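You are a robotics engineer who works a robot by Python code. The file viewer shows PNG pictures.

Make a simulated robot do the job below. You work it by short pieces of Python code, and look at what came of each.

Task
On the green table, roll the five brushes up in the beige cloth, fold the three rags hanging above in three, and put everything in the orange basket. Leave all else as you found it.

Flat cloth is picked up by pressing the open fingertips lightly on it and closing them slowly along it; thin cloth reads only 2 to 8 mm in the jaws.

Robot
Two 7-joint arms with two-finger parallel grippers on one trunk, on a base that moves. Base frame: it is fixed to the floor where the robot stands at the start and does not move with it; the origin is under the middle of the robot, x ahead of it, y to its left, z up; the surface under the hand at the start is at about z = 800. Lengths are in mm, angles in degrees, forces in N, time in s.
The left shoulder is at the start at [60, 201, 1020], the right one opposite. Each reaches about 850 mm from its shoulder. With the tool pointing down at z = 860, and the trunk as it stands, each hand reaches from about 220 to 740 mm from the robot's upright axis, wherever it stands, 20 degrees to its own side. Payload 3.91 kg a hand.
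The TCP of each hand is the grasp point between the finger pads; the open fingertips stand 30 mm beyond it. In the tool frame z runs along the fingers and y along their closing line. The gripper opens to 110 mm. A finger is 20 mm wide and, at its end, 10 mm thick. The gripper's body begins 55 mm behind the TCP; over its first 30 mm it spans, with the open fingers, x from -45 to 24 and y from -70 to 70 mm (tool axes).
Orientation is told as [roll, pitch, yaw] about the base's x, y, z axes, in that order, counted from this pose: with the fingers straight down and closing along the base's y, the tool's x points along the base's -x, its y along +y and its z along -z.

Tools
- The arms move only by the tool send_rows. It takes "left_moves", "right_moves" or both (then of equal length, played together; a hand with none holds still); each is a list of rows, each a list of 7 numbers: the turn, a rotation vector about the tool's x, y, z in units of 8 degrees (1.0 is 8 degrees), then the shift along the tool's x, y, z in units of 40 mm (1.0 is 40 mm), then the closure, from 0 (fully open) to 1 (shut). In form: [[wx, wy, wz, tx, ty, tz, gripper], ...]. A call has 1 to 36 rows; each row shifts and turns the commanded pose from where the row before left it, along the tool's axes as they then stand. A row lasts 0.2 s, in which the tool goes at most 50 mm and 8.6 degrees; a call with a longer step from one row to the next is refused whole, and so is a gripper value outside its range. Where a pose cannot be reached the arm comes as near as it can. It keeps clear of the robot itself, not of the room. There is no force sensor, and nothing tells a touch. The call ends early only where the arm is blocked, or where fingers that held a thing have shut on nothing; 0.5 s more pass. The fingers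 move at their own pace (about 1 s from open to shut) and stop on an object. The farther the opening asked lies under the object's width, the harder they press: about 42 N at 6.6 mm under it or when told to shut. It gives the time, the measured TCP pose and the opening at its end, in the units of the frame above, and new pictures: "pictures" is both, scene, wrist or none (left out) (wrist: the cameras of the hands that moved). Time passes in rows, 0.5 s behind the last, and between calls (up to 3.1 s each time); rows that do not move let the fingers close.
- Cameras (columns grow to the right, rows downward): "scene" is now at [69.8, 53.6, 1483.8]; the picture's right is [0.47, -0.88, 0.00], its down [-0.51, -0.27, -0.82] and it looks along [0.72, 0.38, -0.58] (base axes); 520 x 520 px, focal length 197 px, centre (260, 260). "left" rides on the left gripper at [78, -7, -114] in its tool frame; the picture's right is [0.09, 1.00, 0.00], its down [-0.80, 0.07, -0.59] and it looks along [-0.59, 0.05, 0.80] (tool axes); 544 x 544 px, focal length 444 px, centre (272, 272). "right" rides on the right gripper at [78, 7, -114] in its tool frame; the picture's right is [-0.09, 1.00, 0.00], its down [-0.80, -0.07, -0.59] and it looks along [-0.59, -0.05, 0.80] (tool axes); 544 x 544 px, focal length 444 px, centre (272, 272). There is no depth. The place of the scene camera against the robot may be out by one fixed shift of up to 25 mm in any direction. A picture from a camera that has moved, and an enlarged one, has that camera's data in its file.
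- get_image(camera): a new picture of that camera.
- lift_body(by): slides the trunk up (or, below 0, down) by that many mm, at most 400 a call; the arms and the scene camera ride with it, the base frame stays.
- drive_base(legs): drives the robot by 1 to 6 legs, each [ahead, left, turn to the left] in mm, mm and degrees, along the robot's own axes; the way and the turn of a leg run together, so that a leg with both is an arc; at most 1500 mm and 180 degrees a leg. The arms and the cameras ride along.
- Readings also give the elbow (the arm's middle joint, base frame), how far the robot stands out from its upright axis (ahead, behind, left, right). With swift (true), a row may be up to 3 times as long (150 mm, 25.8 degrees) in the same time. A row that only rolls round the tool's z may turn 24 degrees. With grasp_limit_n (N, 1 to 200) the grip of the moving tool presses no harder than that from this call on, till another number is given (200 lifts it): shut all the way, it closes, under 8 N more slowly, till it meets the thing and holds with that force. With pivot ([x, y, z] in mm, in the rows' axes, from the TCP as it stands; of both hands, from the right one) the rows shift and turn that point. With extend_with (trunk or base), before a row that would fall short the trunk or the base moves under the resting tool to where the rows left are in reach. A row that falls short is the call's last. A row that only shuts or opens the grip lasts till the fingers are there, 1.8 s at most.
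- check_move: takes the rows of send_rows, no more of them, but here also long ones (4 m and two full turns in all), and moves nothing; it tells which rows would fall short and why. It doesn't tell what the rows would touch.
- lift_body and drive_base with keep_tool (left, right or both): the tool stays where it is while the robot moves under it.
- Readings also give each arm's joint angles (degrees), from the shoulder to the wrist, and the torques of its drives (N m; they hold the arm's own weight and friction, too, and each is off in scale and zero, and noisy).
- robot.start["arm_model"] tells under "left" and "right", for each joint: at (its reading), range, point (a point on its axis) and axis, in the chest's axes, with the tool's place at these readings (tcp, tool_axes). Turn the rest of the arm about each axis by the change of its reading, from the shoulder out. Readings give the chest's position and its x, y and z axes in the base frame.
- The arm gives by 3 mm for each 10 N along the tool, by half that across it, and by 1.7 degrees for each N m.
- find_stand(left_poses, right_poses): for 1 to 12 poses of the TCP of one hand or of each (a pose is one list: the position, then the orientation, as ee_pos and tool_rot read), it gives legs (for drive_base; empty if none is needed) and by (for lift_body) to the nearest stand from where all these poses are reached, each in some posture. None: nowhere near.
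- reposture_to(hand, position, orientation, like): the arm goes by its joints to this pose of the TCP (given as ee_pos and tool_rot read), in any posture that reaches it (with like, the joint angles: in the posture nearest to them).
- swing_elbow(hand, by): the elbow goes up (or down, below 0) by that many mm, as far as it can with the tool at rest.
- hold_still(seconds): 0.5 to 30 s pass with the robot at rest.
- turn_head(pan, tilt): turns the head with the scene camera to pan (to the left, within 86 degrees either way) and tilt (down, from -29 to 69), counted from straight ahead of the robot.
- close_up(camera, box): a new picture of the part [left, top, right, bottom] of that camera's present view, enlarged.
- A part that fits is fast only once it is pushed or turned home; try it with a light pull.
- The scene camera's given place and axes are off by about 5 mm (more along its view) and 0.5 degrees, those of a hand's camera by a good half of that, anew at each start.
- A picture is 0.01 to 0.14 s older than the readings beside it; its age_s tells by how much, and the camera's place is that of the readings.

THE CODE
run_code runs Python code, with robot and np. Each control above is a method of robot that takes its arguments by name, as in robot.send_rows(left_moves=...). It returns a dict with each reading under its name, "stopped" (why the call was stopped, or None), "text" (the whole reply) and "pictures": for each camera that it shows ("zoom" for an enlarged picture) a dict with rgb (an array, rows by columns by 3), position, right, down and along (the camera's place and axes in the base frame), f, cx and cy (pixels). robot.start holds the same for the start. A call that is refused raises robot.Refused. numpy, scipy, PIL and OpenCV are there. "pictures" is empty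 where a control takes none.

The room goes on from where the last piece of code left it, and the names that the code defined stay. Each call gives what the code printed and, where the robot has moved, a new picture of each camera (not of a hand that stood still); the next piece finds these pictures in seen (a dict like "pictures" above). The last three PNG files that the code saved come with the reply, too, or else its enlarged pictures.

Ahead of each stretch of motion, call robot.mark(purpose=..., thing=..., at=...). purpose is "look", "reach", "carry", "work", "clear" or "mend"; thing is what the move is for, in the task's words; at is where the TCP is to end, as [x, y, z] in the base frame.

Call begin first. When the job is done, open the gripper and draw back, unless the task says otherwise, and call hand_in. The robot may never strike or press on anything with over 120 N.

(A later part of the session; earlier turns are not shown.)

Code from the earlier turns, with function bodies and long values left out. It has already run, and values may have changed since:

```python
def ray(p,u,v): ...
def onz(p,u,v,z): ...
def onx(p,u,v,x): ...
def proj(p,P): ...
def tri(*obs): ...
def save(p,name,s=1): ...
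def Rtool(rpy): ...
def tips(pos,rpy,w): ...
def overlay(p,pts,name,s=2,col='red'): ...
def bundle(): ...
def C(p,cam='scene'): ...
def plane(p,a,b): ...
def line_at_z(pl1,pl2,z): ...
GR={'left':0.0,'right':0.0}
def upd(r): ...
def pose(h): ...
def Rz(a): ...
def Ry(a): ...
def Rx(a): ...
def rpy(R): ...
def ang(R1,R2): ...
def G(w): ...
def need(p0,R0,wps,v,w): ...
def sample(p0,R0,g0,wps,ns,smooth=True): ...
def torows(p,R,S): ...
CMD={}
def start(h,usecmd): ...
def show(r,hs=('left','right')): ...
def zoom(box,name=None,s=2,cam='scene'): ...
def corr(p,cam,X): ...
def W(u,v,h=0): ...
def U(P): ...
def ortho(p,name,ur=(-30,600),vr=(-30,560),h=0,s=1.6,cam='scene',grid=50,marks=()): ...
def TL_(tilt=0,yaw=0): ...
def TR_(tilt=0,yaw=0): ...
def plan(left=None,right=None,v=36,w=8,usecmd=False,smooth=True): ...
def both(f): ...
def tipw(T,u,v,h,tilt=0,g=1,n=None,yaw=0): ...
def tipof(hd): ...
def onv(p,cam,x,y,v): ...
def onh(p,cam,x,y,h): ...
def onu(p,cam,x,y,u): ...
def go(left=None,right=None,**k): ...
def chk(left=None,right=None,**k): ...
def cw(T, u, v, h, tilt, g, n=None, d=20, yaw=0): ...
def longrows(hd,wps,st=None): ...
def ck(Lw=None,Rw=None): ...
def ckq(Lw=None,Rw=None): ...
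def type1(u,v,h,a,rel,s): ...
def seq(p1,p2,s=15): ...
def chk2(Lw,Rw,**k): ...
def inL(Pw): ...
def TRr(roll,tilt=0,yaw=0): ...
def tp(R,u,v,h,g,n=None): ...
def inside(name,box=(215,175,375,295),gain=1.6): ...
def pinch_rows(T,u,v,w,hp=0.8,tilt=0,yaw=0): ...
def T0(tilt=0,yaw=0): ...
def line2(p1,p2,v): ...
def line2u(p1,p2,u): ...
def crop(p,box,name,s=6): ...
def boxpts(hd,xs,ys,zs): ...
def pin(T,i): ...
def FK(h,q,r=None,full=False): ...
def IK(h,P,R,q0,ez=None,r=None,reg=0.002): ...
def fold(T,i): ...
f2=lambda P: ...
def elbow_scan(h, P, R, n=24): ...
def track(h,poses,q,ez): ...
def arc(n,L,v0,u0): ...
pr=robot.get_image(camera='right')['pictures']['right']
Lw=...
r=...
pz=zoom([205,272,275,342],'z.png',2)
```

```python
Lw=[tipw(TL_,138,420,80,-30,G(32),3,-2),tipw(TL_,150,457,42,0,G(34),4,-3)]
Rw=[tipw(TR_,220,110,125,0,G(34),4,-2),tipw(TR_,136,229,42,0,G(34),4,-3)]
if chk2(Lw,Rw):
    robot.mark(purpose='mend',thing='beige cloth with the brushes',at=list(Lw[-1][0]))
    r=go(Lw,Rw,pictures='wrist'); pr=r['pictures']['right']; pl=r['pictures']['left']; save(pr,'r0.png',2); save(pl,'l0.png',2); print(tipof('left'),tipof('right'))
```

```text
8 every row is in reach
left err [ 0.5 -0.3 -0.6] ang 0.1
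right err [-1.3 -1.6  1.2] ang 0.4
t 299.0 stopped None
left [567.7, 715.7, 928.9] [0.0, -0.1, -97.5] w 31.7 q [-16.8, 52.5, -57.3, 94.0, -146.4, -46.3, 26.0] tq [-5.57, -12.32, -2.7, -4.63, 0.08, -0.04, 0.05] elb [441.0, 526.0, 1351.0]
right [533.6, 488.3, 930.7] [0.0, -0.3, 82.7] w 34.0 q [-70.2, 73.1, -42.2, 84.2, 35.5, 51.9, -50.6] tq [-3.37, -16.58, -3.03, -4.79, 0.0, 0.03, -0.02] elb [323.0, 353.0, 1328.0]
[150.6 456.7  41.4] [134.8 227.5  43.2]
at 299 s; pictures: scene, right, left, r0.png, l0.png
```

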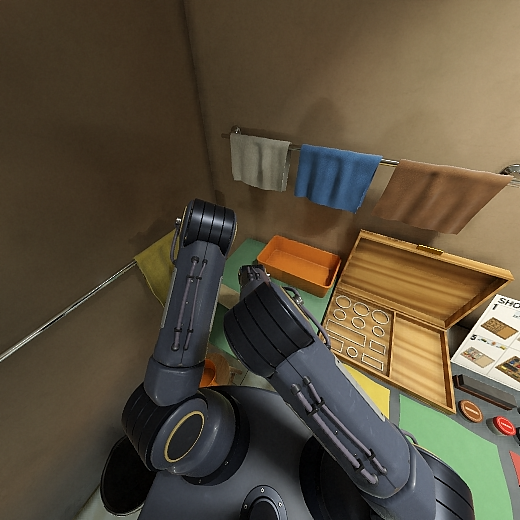

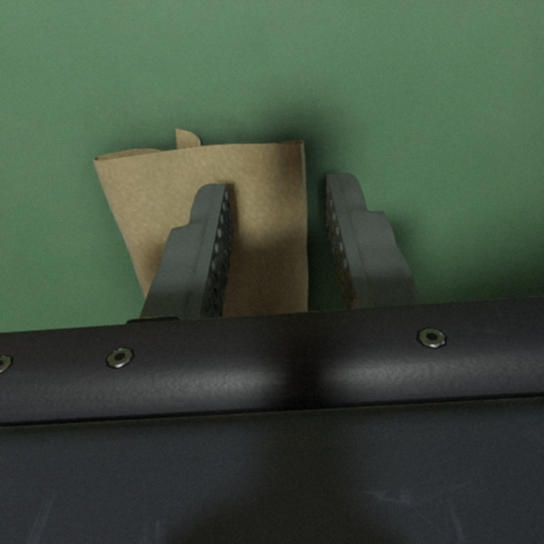

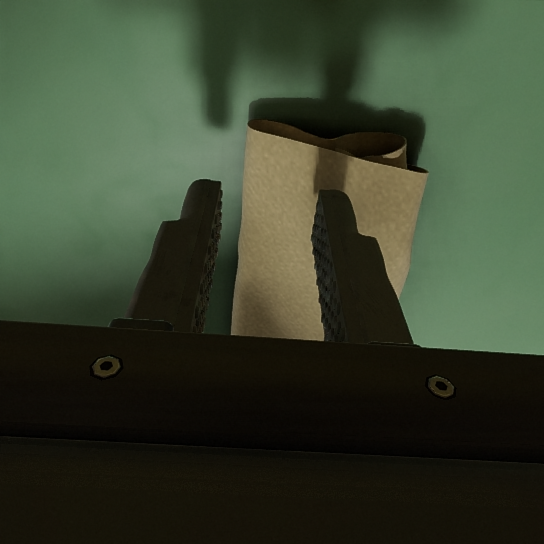

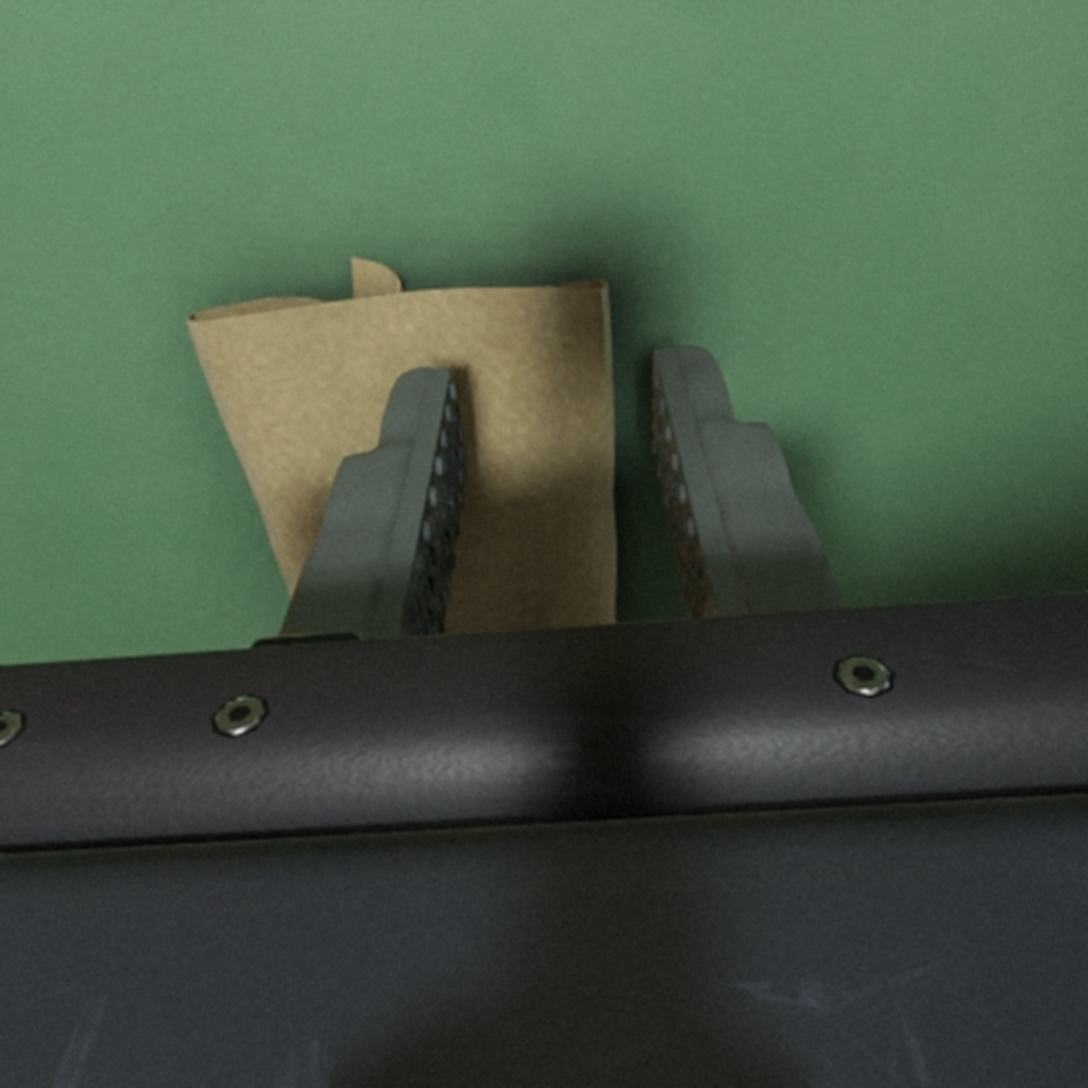

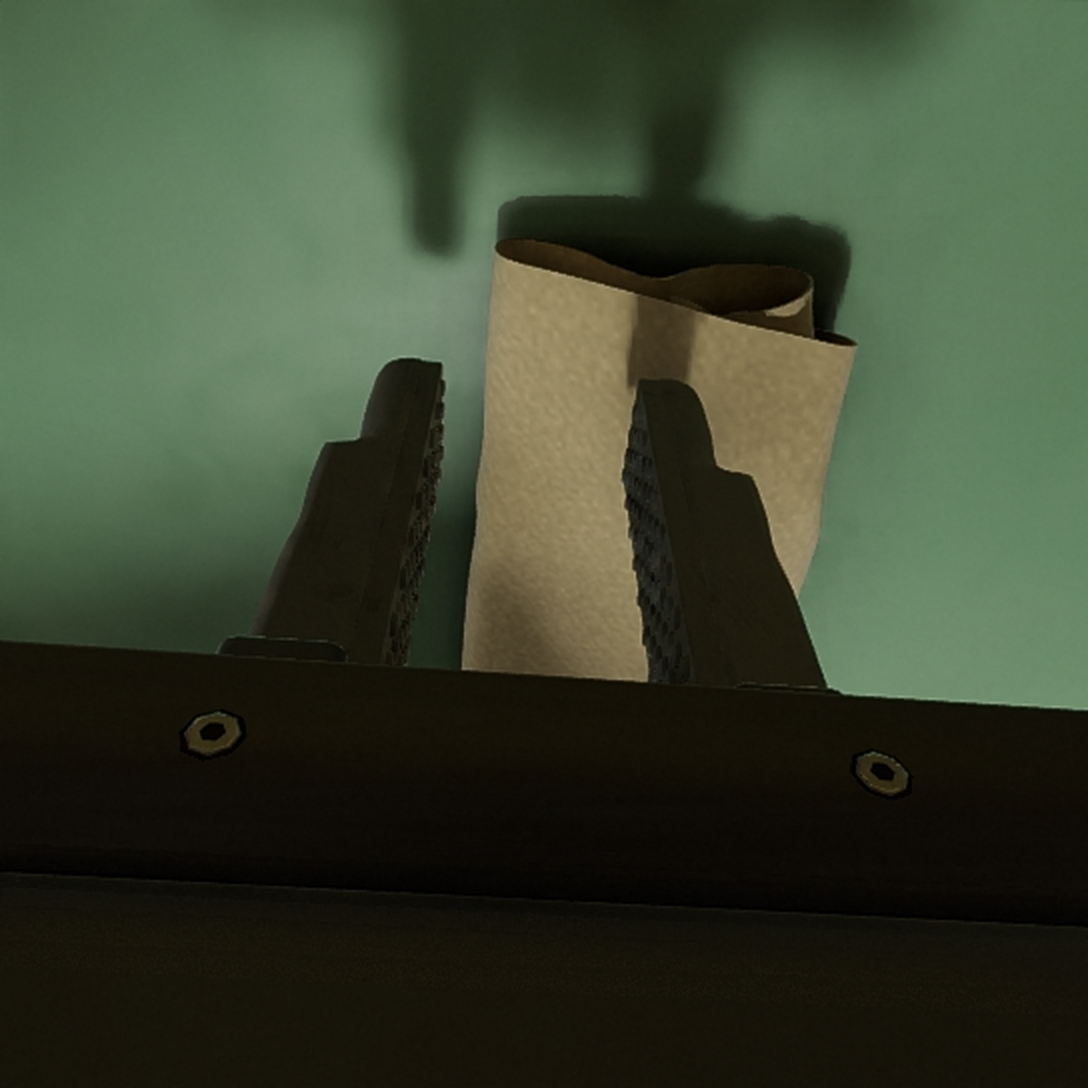

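```python
print('L',[(n,f2(onh(pl,'left',x/2,y/2,h))) for n,x,y,h in [('near end',496,250,12),('near',482,430,10),('near',464,660,10),('bot edge',560,245,3),('bot edge',750,264,4),('inner far',812,290,12),('flap end',672,298,14),('outer far end',857,346,10),('outer far',820,540,10),('top edge',680,305,20)]])
print('R',[(n,f2(onh(pr,'right',x/2,y/2,h))) for n,x,y,h in [('near end',608,284,12),('near',614,450,10),('near',616,620,10),('top edge',450,290,18),('far end',189,320,10),('far',290,585,10),('tab',352,257,4),('tab',402,280,4)]])
z=zoom([235,95,445,235],'z.png',2,cam='left')
z=zoom([85,100,315,200],'z2.png',2,cam='right')
```

```text
L [('near end', (142.6, 477.6)), ('near', (139.7, 438.0)), ('near', (134.6, 369.3)), ('bot edge', (154.8, 476.0)), ('bot edge', (192.5, 474.0)), ('inner far', (203.3, 472.1)), ('flap end', (176.3, 470.3)), ('outer far end', (215.6, 460.2)), ('outer far', (218.9, 411.5)), ('top edge', (177.0, 471.3))]
R [('near end', (122.6, 217.9)), ('near', (124.9, 257.5)), ('near', (129.1, 309.2)), ('top edge', (153.1, 212.5)), ('far end', (209.0, 214.1)), ('far', (210.3, 285.5)), ('tab', (173.8, 207.9)), ('tab', (164.7, 214.1))]
at 299 s; pictures: z.png, z2.png
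```

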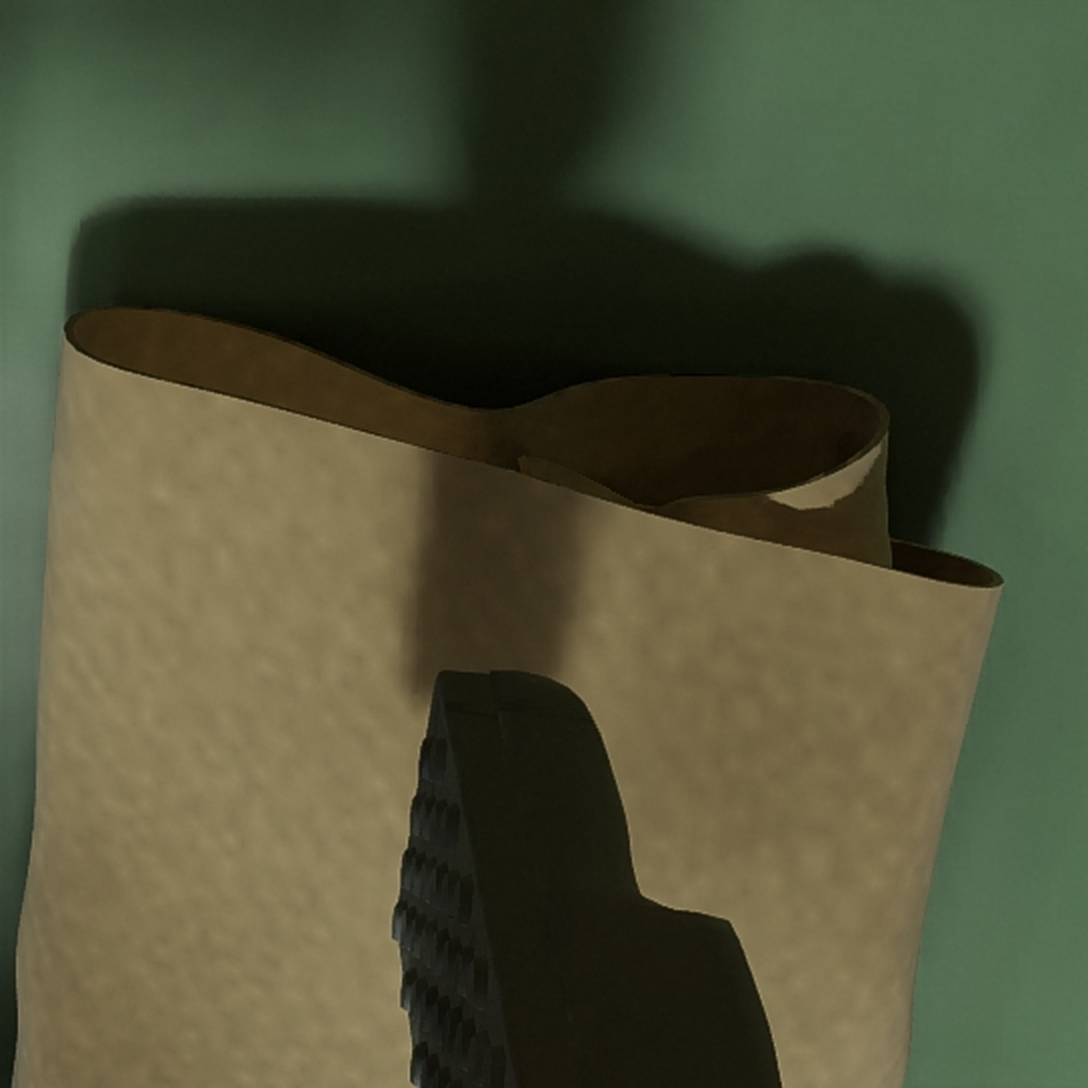

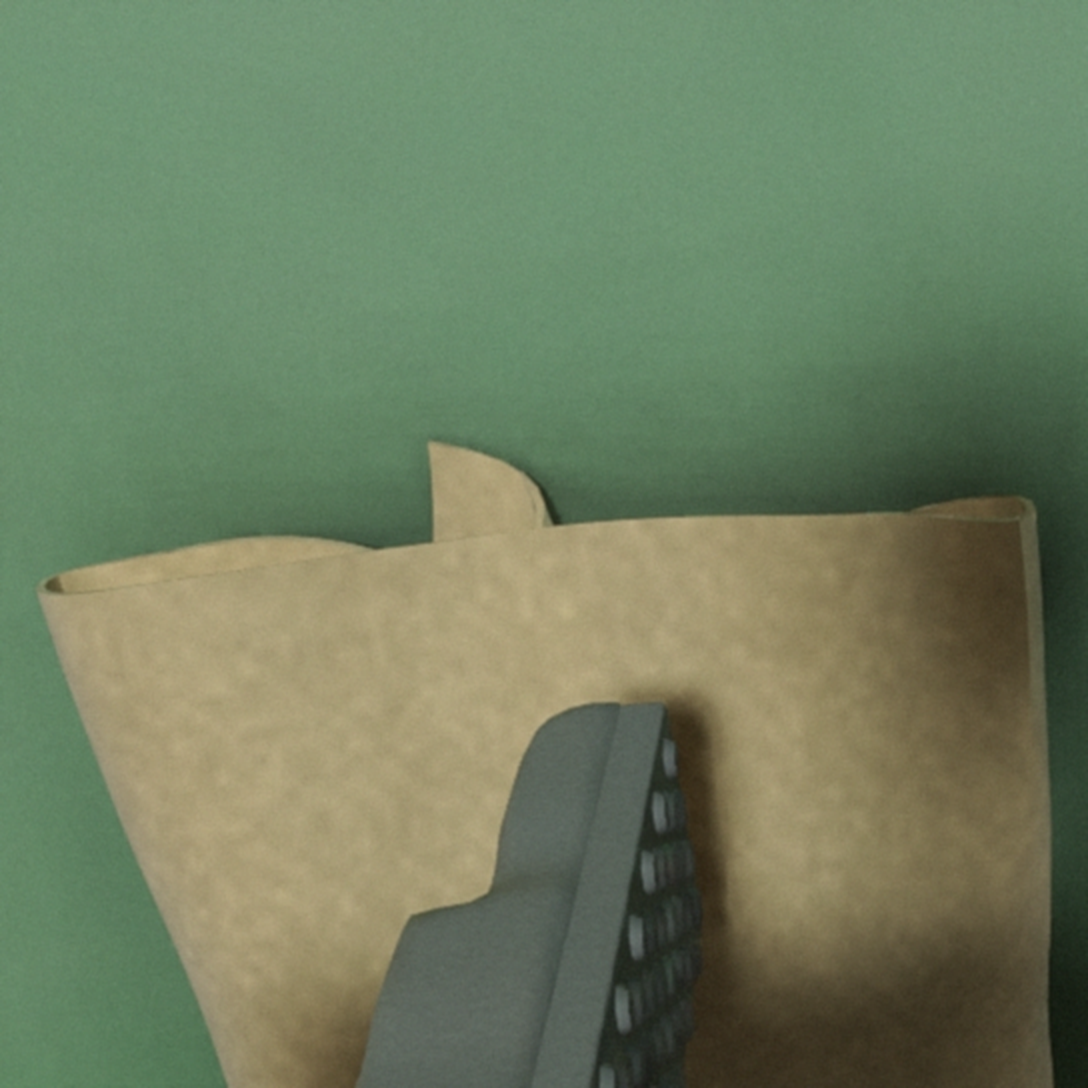

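```python
Lw=[tipw(TL_,149,462,26,0,G(24),2,-3),tipw(TL_,149,462,10,0,G(24),2,-3)]
Rw=[tipw(TR_,132.8,230.5,25,0,G(26),2,-3),tipw(TR_,132.8,230.5,9.5,0,G(26),2,-3)]
robot.mark(purpose='mend',thing='beige cloth with the brushes',at=list(Lw[-1][0]))
r=go(Lw,Rw,pictures='none',grasp_limit_n=30,quiet=True); print(tipof('left'),tipof('right'))
if tipof('left')[2]<12 and tipof('right')[2]<12:
    Lw=[tipw(TL_,149,462,2.5,0,G(24),2,-3),tipw(TL_,149,462,2.5,0,G(14),1,-3),tipw(TL_,149,462,2.5,0,1,1,-3)]
    Rw=[tipw(TR_,132.8,230.5,2.0,0,G(26),2,-3),tipw(TR_,132.8,230.5,2.0,0,G(15),1,-3),tipw(TR_,132.8,230.5,2.0,0,1,1,-3)]
    r=go(Lw,Rw,smooth=False,pictures='wrist'); pr=r['pictures']['right']; pl=r['pictures']['left']; save(pr,'r0.png',1.5); save(pl,'l0.png',1.5); print(tipof('left'),tipof('right'))
```

```text
[149.4 461.5   9.9] [130.7 229.6  10.6]
left err [ 0.7 -0.1  1.8] ang 0.1
right err [-2.   0.2  2.2] ang 0.5
t 308.1 stopped None
left [567.3, 721.0, 891.8] [0.0, -0.1, -97.5] w 2.1 q [-13.2, 57.2, -55.4, 92.9, -141.6, -43.3, 22.3] tq [-4.89, -11.81, -1.94, -3.22, 0.16, 0.07, -0.04] elb [459.0, 534.0, 1325.0]
right [529.9, 491.8, 891.7] [0.3, -0.3, 82.2] w 2.1 q [-68.4, 77.2, -39.5, 83.4, 36.8, 48.0, -50.4] tq [-2.65, -15.13, -2.69, -3.71, -0.09, -0.1, -0.04] elb [333.0, 365.0, 1306.0]
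[149.7 461.9   4.3] [130.7 230.7   4.2]
at 308 s; pictures: scene, right, left, r0.png, l0.png
```

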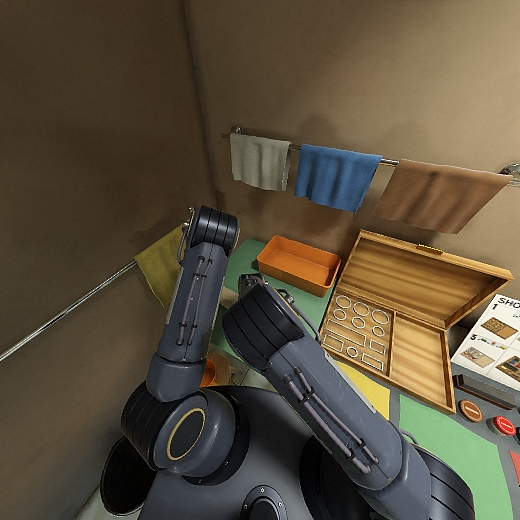

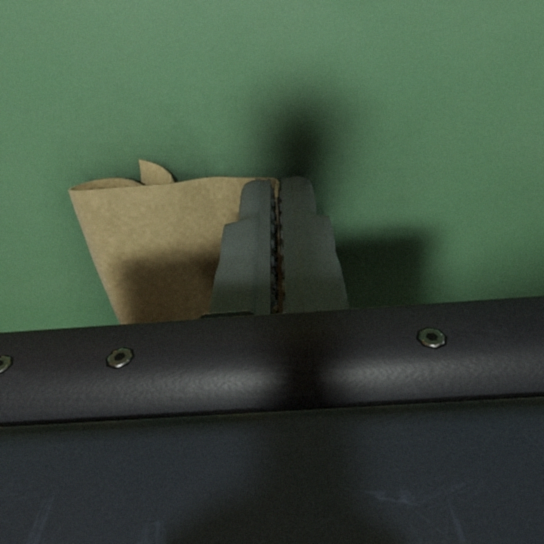

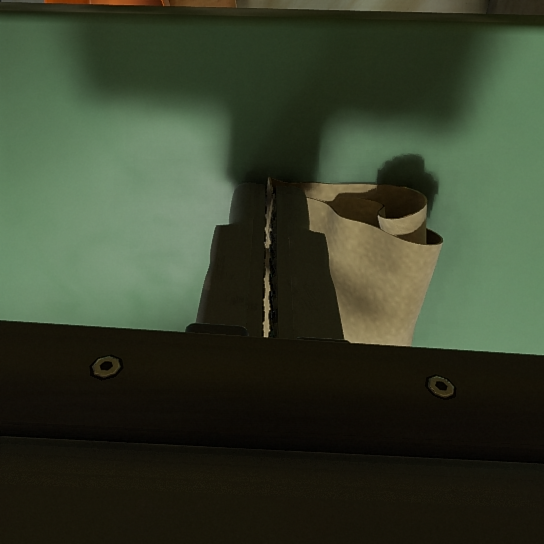

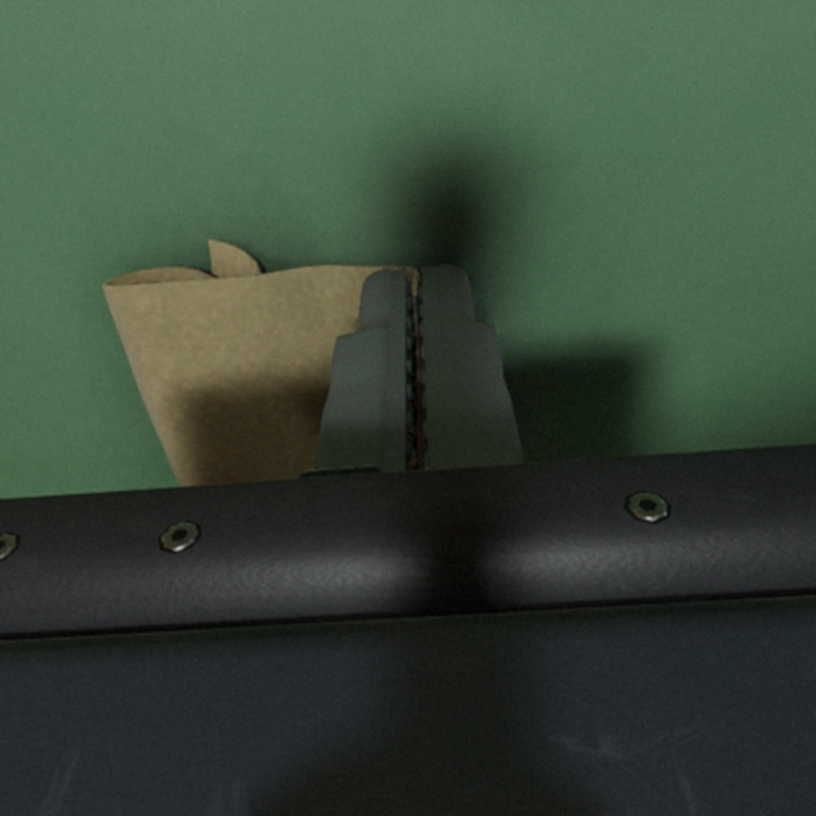

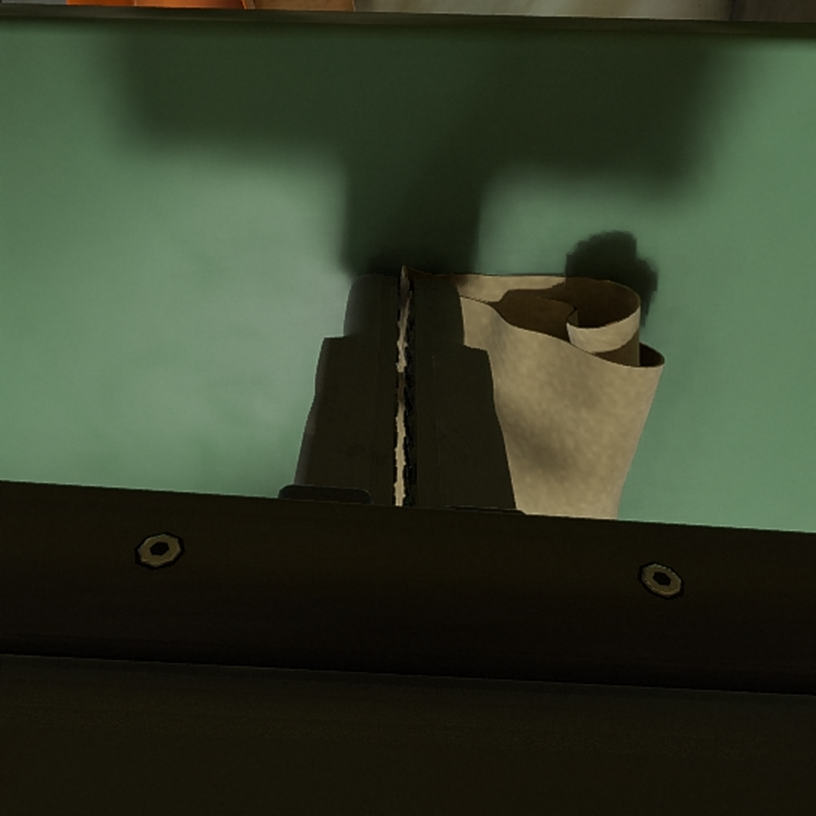

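```python
Lw=[tipw(TL_,152,462,24,0,1,2,-3),tipw(TL_,178,460,56,0,1,3,-3),tipw(TL_,222,458,66,0,1,3,-3),tipw(TL_,268,456,46,0,1,3,-3),tipw(TL_,292,455,16,0,1,3,-3)]
Rw=[tipw(TR_,137,231,26,0,1,2,-3),tipw(TR_,166,229,62,0,1,3,-3),tipw(TR_,214,227,73,0,1,3,-3),tipw(TR_,263,225,51,0,1,3,-3),tipw(TR_,290,224,17,0,1,3,-3)]
Lw2=[tipw(TL_,292,455,16,0,G(14),1,-3),tipw(TL_,288,455,48,0,G(18),2,-3),tipw(TL_,195,452,48,0,G(24),4,-3)]
Rw2=[tipw(TR_,290,224,17,0,G(14),1,-3),tipw(TR_,286,224,49,0,G(18),2,-3),tipw(TR_,188,228,48,0,G(24),4,-3)]
if chk2(Lw+Lw2,Rw+Rw2):
    robot.mark(purpose='mend',thing='beige cloth with the brushes',at=list(Lw[-1][0]))
    r=go(Lw,Rw,pictures='none',quiet=True); print(r['left_width'],r['right_width'])
    if not r['stopped']:
        r=go(Lw2,Rw2,pictures='wrist'); pr=r['pictures']['right']; pl=r['pictures']['left']; save(pr,'r0.png',2); save(pl,'l0.png',2); print(tipof('left'),tipof('right'))
```

```text
21 every row is in reach
2.1 2.1
left err [ 0.1 -1.   0. ] ang 0.4
right err [-2.1 -1.6  0.1] ang 0.3
t 313.8 stopped None
left [611.7, 706.4, 935.5] [0.3, -0.2, -97.5] w 23.0 q [-19.4, 59.4, -62.1, 85.6, -140.2, -53.7, 27.6] tq [-5.35, -13.44, -3.73, -4.22, -0.1, -0.08, 0.02] elb [463.0, 500.0, 1327.0]
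right [584.6, 483.1, 935.6] [-0.1, -0.3, 82.3] w 23.0 q [-63.8, 74.6, -43.6, 77.0, 33.9, 55.6, -52.6] tq [-3.93, -17.13, -3.03, -5.37, -0.05, 0.1, -0.01] elb [358.0, 351.0, 1317.0]
[195.3 450.9  48. ] [186.1 226.4  48.1]
at 314 s; pictures: scene, right, left, r0.png, l0.png
```

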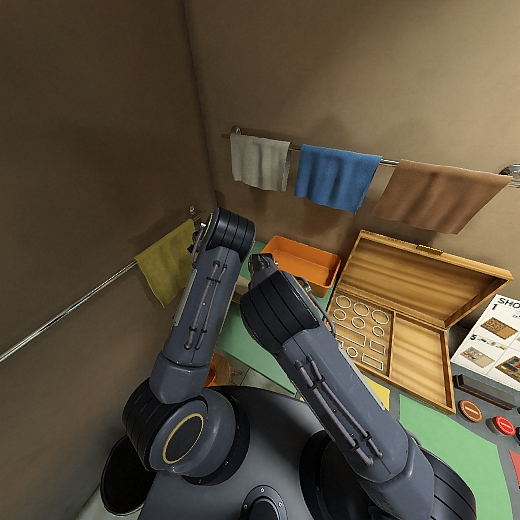

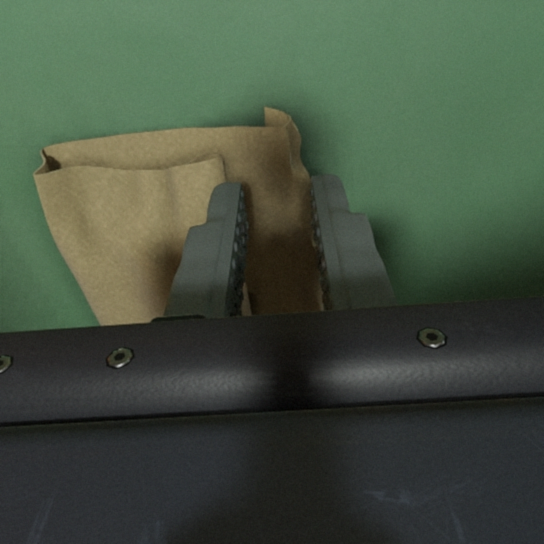

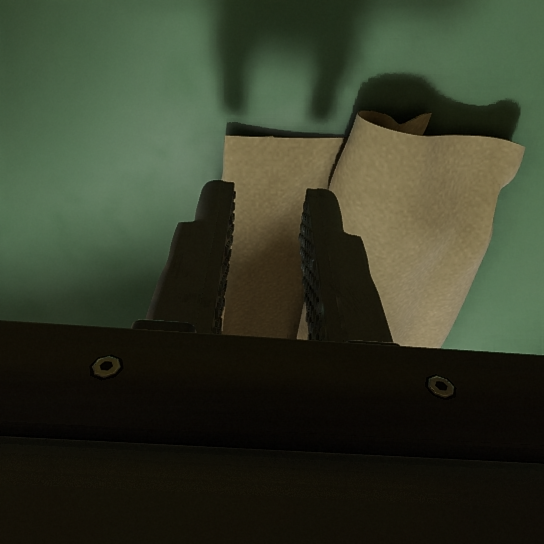

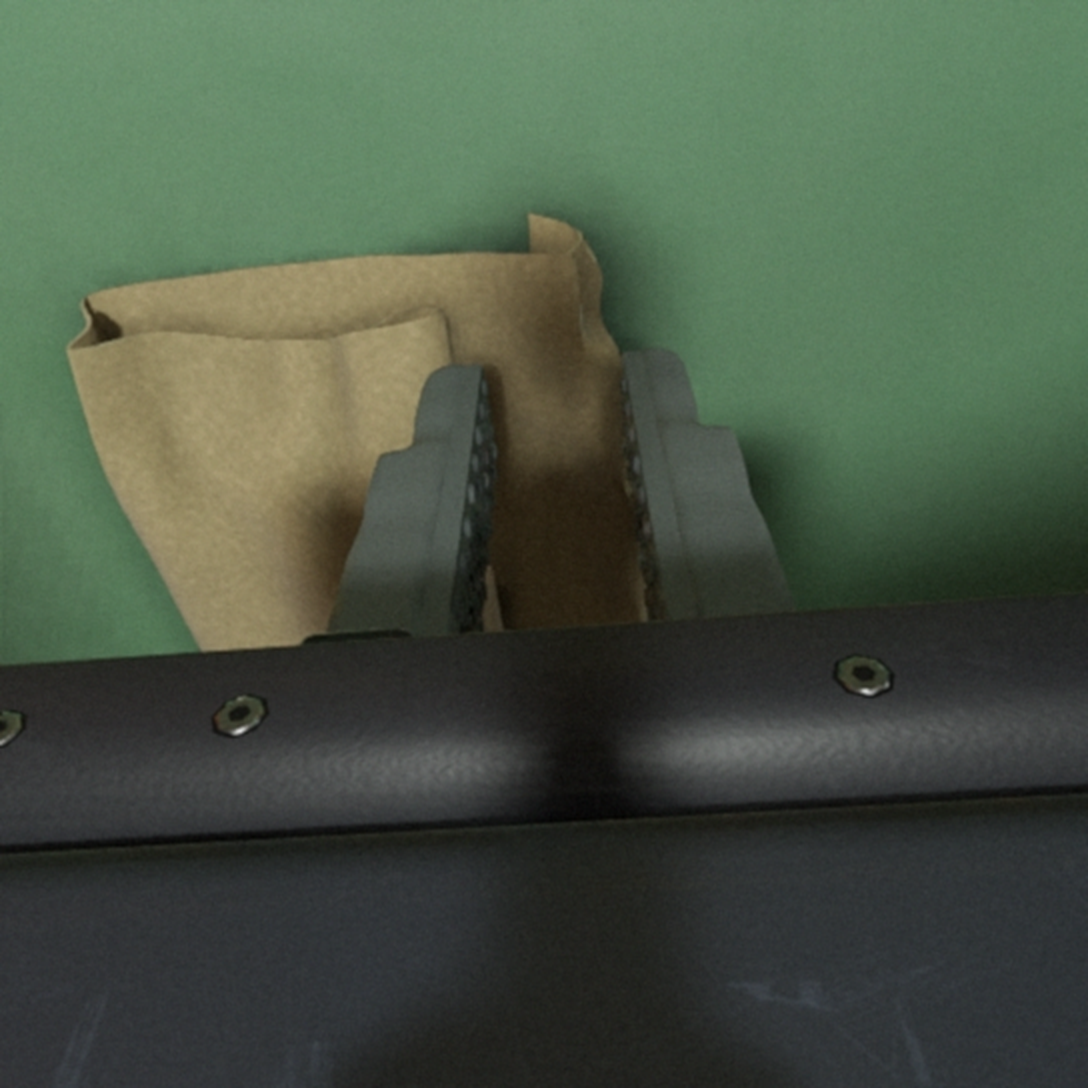

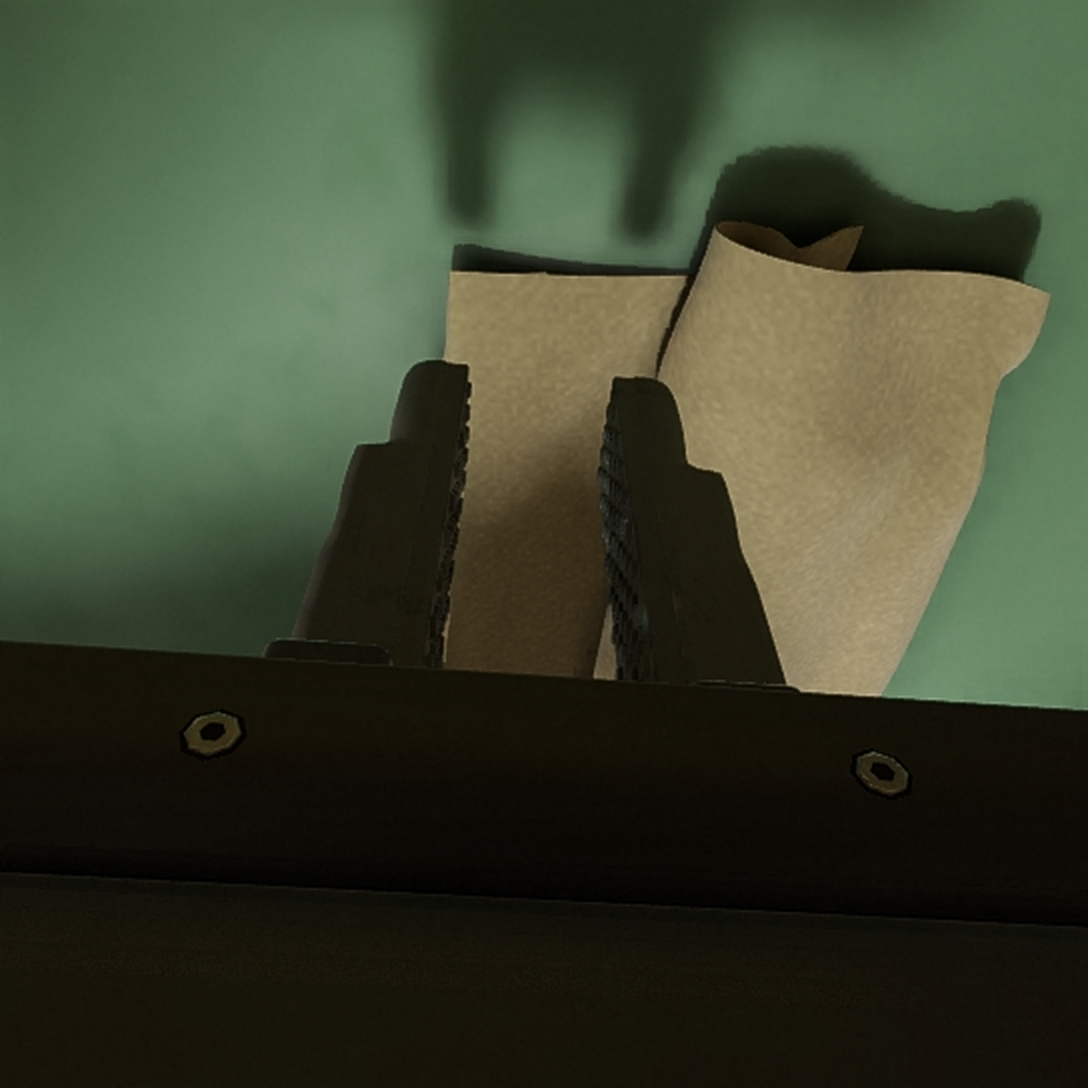

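```python
print('L',[(n,f2(onh(pl,'left',x/2,y/2,h))) for n,x,y,h in [('corner',451,271,7),('edge',446,355,7),('edge',447,660,6),('sliver',545,272,4),('side',680,277,3),('pack near',660,365,14),('pack near',595,670,14),('far',1000,375,10),('far',885,690,10)]])
print('R',[(n,f2(onh(pr,'right',x/2,y/2,h))) for n,x,y,h in [('tab',529,214,3),('corner',583,235,5),('edge',602,290,5),('edge',618,350,5),('edge',650,615,5),('pleat',578,300,7),('side',450,253,3),('pack near',445,330,12),('pack near',500,610,14),('far',95,450,10)]])
z=zoom([240,90,340,190],'z.png',1.5,cam='right')
```

```text
L [('corner', (177.9, 463.4)), ('edge', (176.4, 445.0)), ('edge', (174.0, 353.1)), ('sliver', (197.0, 462.8)), ('side', (225.1, 462.5)), ('pack near', (221.5, 447.7)), ('pack near', (214.4, 358.6)), ('far', (295.5, 446.2)), ('far', (296.7, 349.7))]
R [('tab', (188.0, 205.2)), ('corner', (177.5, 210.4)), ('edge', (174.9, 222.6)), ('edge', (172.9, 236.9)), ('edge', (171.8, 316.6)), ('pleat', (180.3, 223.3)), ('side', (205.8, 210.7)), ('pack near', (208.9, 223.7)), ('pack near', (210.8, 301.0)), ('far', (296.6, 241.5))]
at 314 s; pictures: z.png
```

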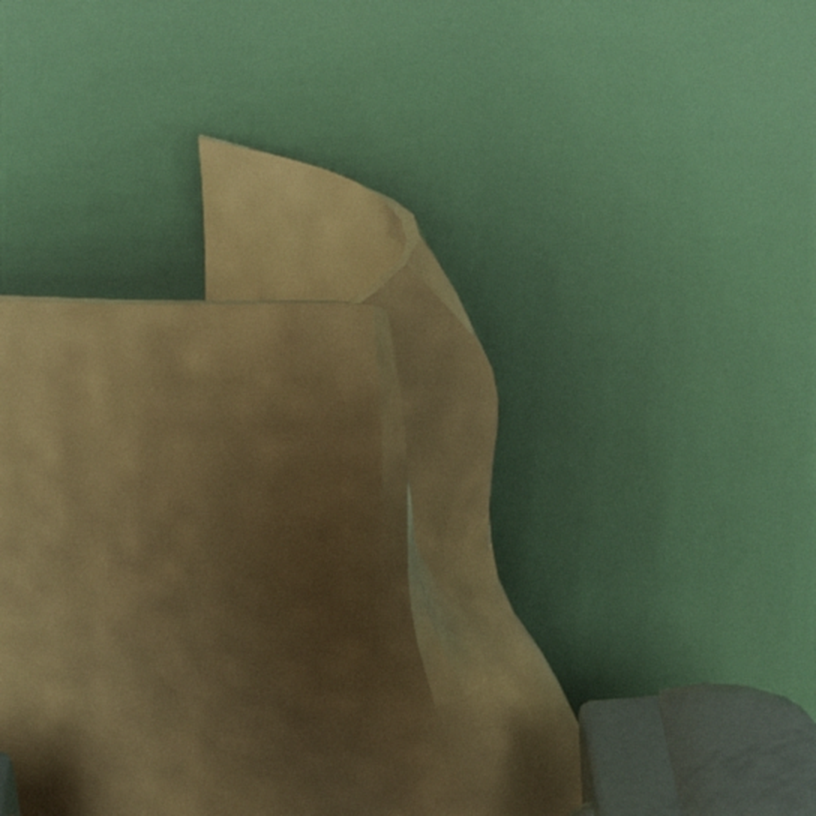

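```python
Lw=[tipw(TL_,183,448,22,0,G(21),2,-1),tipw(TL_,182.5,448,8,0,G(21),2,-1),tipw(TL_,182.5,448,2.0,0,G(21),2,-1),tipw(TL_,182.5,448,2.0,0,G(13),1,-1),tipw(TL_,182.5,448,2.0,0,1,1,-1)]
Rw=[tipw(TR_,182,239,22,0,G(21.5),2,-1),tipw(TR_,181.2,240.5,8,0,G(21.5),2,-1),tipw(TR_,181.2,240.5,1.6,0,G(21.5),2,-1),tipw(TR_,181.2,240.5,1.6,0,G(13),1,-1),tipw(TR_,181.2,240.5,1.6,0,1,1,-1)]
up=[(180,8,14,0,2),(178,34,40,-3,3),(190,45,100,-8,4),(205,45,170,-15,5),(215,45,240,-24,5),(220,45,315,-32,5)]
Lw2=[tipw(TL_,u+2,448+dv,h,t,1,n) for u,dv,h,t,n in up]; Rw2=[tipw(TR_,u,241+dv,h,t,1,n) for u,dv,h,t,n in up]
if chk2(Lw+Lw2,Rw+Rw2):
    robot.mark(purpose='mend',thing='beige cloth',at=list(Lw[-1][0]))
    r=go(Lw,Rw,smooth=False,pictures='wrist',grasp_limit_n=20); pr=r['pictures']['right']; pl=r['pictures']['left']; save(pr,'r0.png',1.5); save(pl,'l0.png',1.5); print(tipof('left'),tipof('right'))
```

```text
32 every row is in reach
left err [ 1.3 -0.1  2.3] ang 0.4
right err [-2.1 -0.1  2.5] ang 0.7
t 317.3 stopped None
left [600.1, 704.3, 891.8] [0.3, 0.1, -95.8] w 2.3 q [-16.8, 62.6, -59.1, 88.3, -136.4, -47.5, 25.7] tq [-4.65, -12.01, -3.36, -2.44, -0.22, 0.06, -0.03] elb [475.0, 506.0, 1308.0]
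right [578.8, 497.6, 891.6] [-0.1, -0.6, 84.7] w 2.1 q [-62.1, 79.6, -40.2, 74.7, 34.4, 51.4, -53.3] tq [-3.55, -16.13, -2.47, -3.85, -0.06, -0.06, 0.0] elb [368.0, 364.0, 1290.0]
[183.9 448.    4.3] [179.2 240.6   4.1]
at 317 s; pictures: scene, right, left, r0.png, l0.png
```

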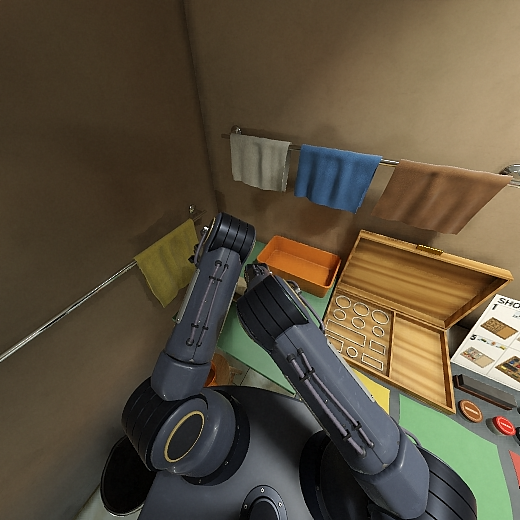

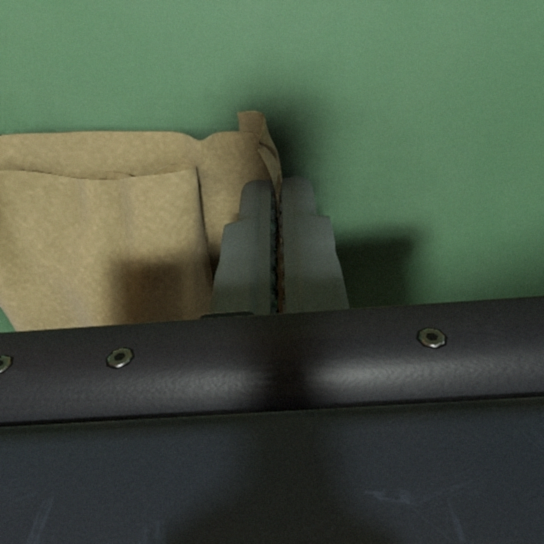

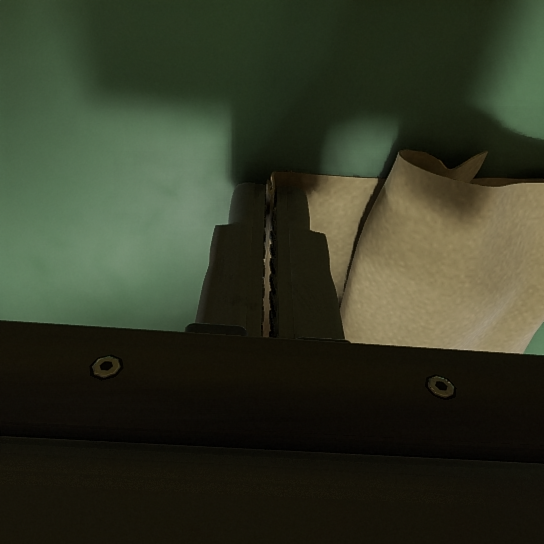

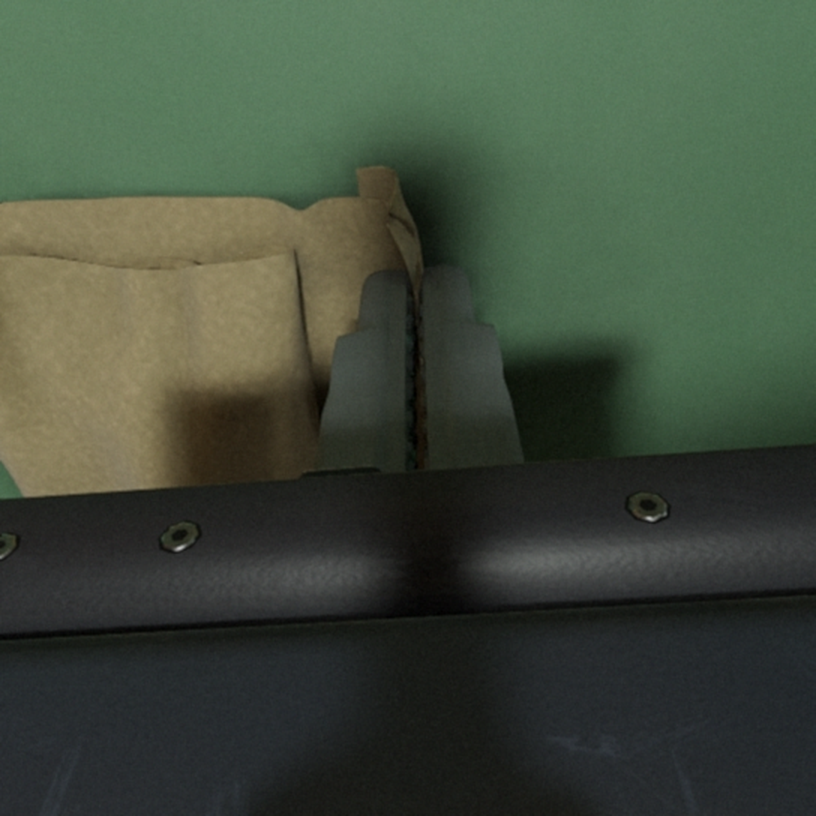

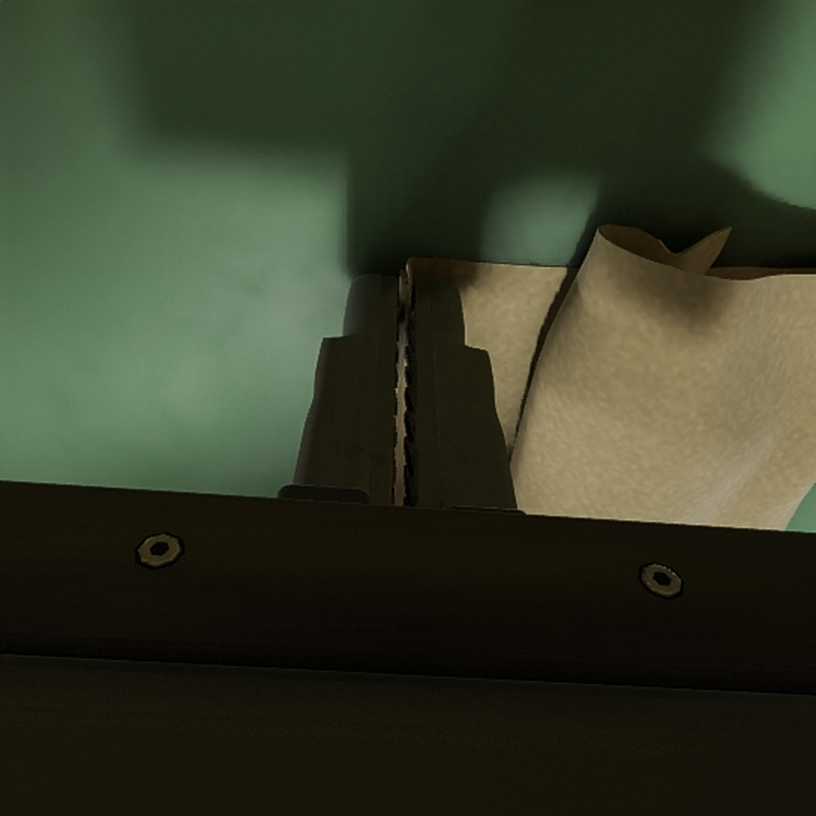

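```python
up=[(178,6,14,0,2),(176,24,40,-3,3),(186,32,100,-8,4),(200,32,170,-15,5),(208,32,240,-24,5),(210,32,315,-32,5)]
Lw2=[tipw(TL_,u+2,448+dv,h,t,1,n) for u,dv,h,t,n in up]; Rw2=[tipw(TR_,u,241+dv,h,t,1,n) for u,dv,h,t,n in up]
if chk2(Lw2,Rw2):
    robot.mark(purpose='mend',thing='beige cloth',at=list(Lw2[-1][0]))
    r=go(Lw2,Rw2,pictures='wrist'); pr=r['pictures']['right']; pl=r['pictures']['left']; save(pr,'r0.png',1.5); save(pl,'l0.png',1.5); print(tipof('left'),tipof('right'))
    pz=zoom([160,190,320,350],'z.png',2)
```

```text
24 every row is in reach
left err [ 0.1 -0.5 -0.1] ang 0.2
right err [-1.7 -3.2  0.1] ang 0.4
t 323.3 stopped None
left [615.1, 734.7, 1197.8] [32.0, -0.2, -94.6] w 2.5 q [-38.0, 25.0, -76.2, 85.8, -143.0, -57.9, 27.8] tq [-3.14, -5.19, -1.23, -7.25, 0.39, 0.48, -0.03] elb [295.0, 524.0, 1448.0]
right [594.7, 525.9, 1198.0] [-31.8, -0.3, 85.3] w 2.1 q [-83.9, 65.7, -65.1, 62.7, 15.8, 69.3, -40.1] tq [-2.89, -16.25, -4.59, -5.81, -0.64, -0.17, -0.05] elb [250.0, 327.0, 1366.0]
[212.2 479.4 314.9] [208.5 269.8 315. ]
at 324 s; pictures: scene, right, left, r0.png, l0.png, z.png
```

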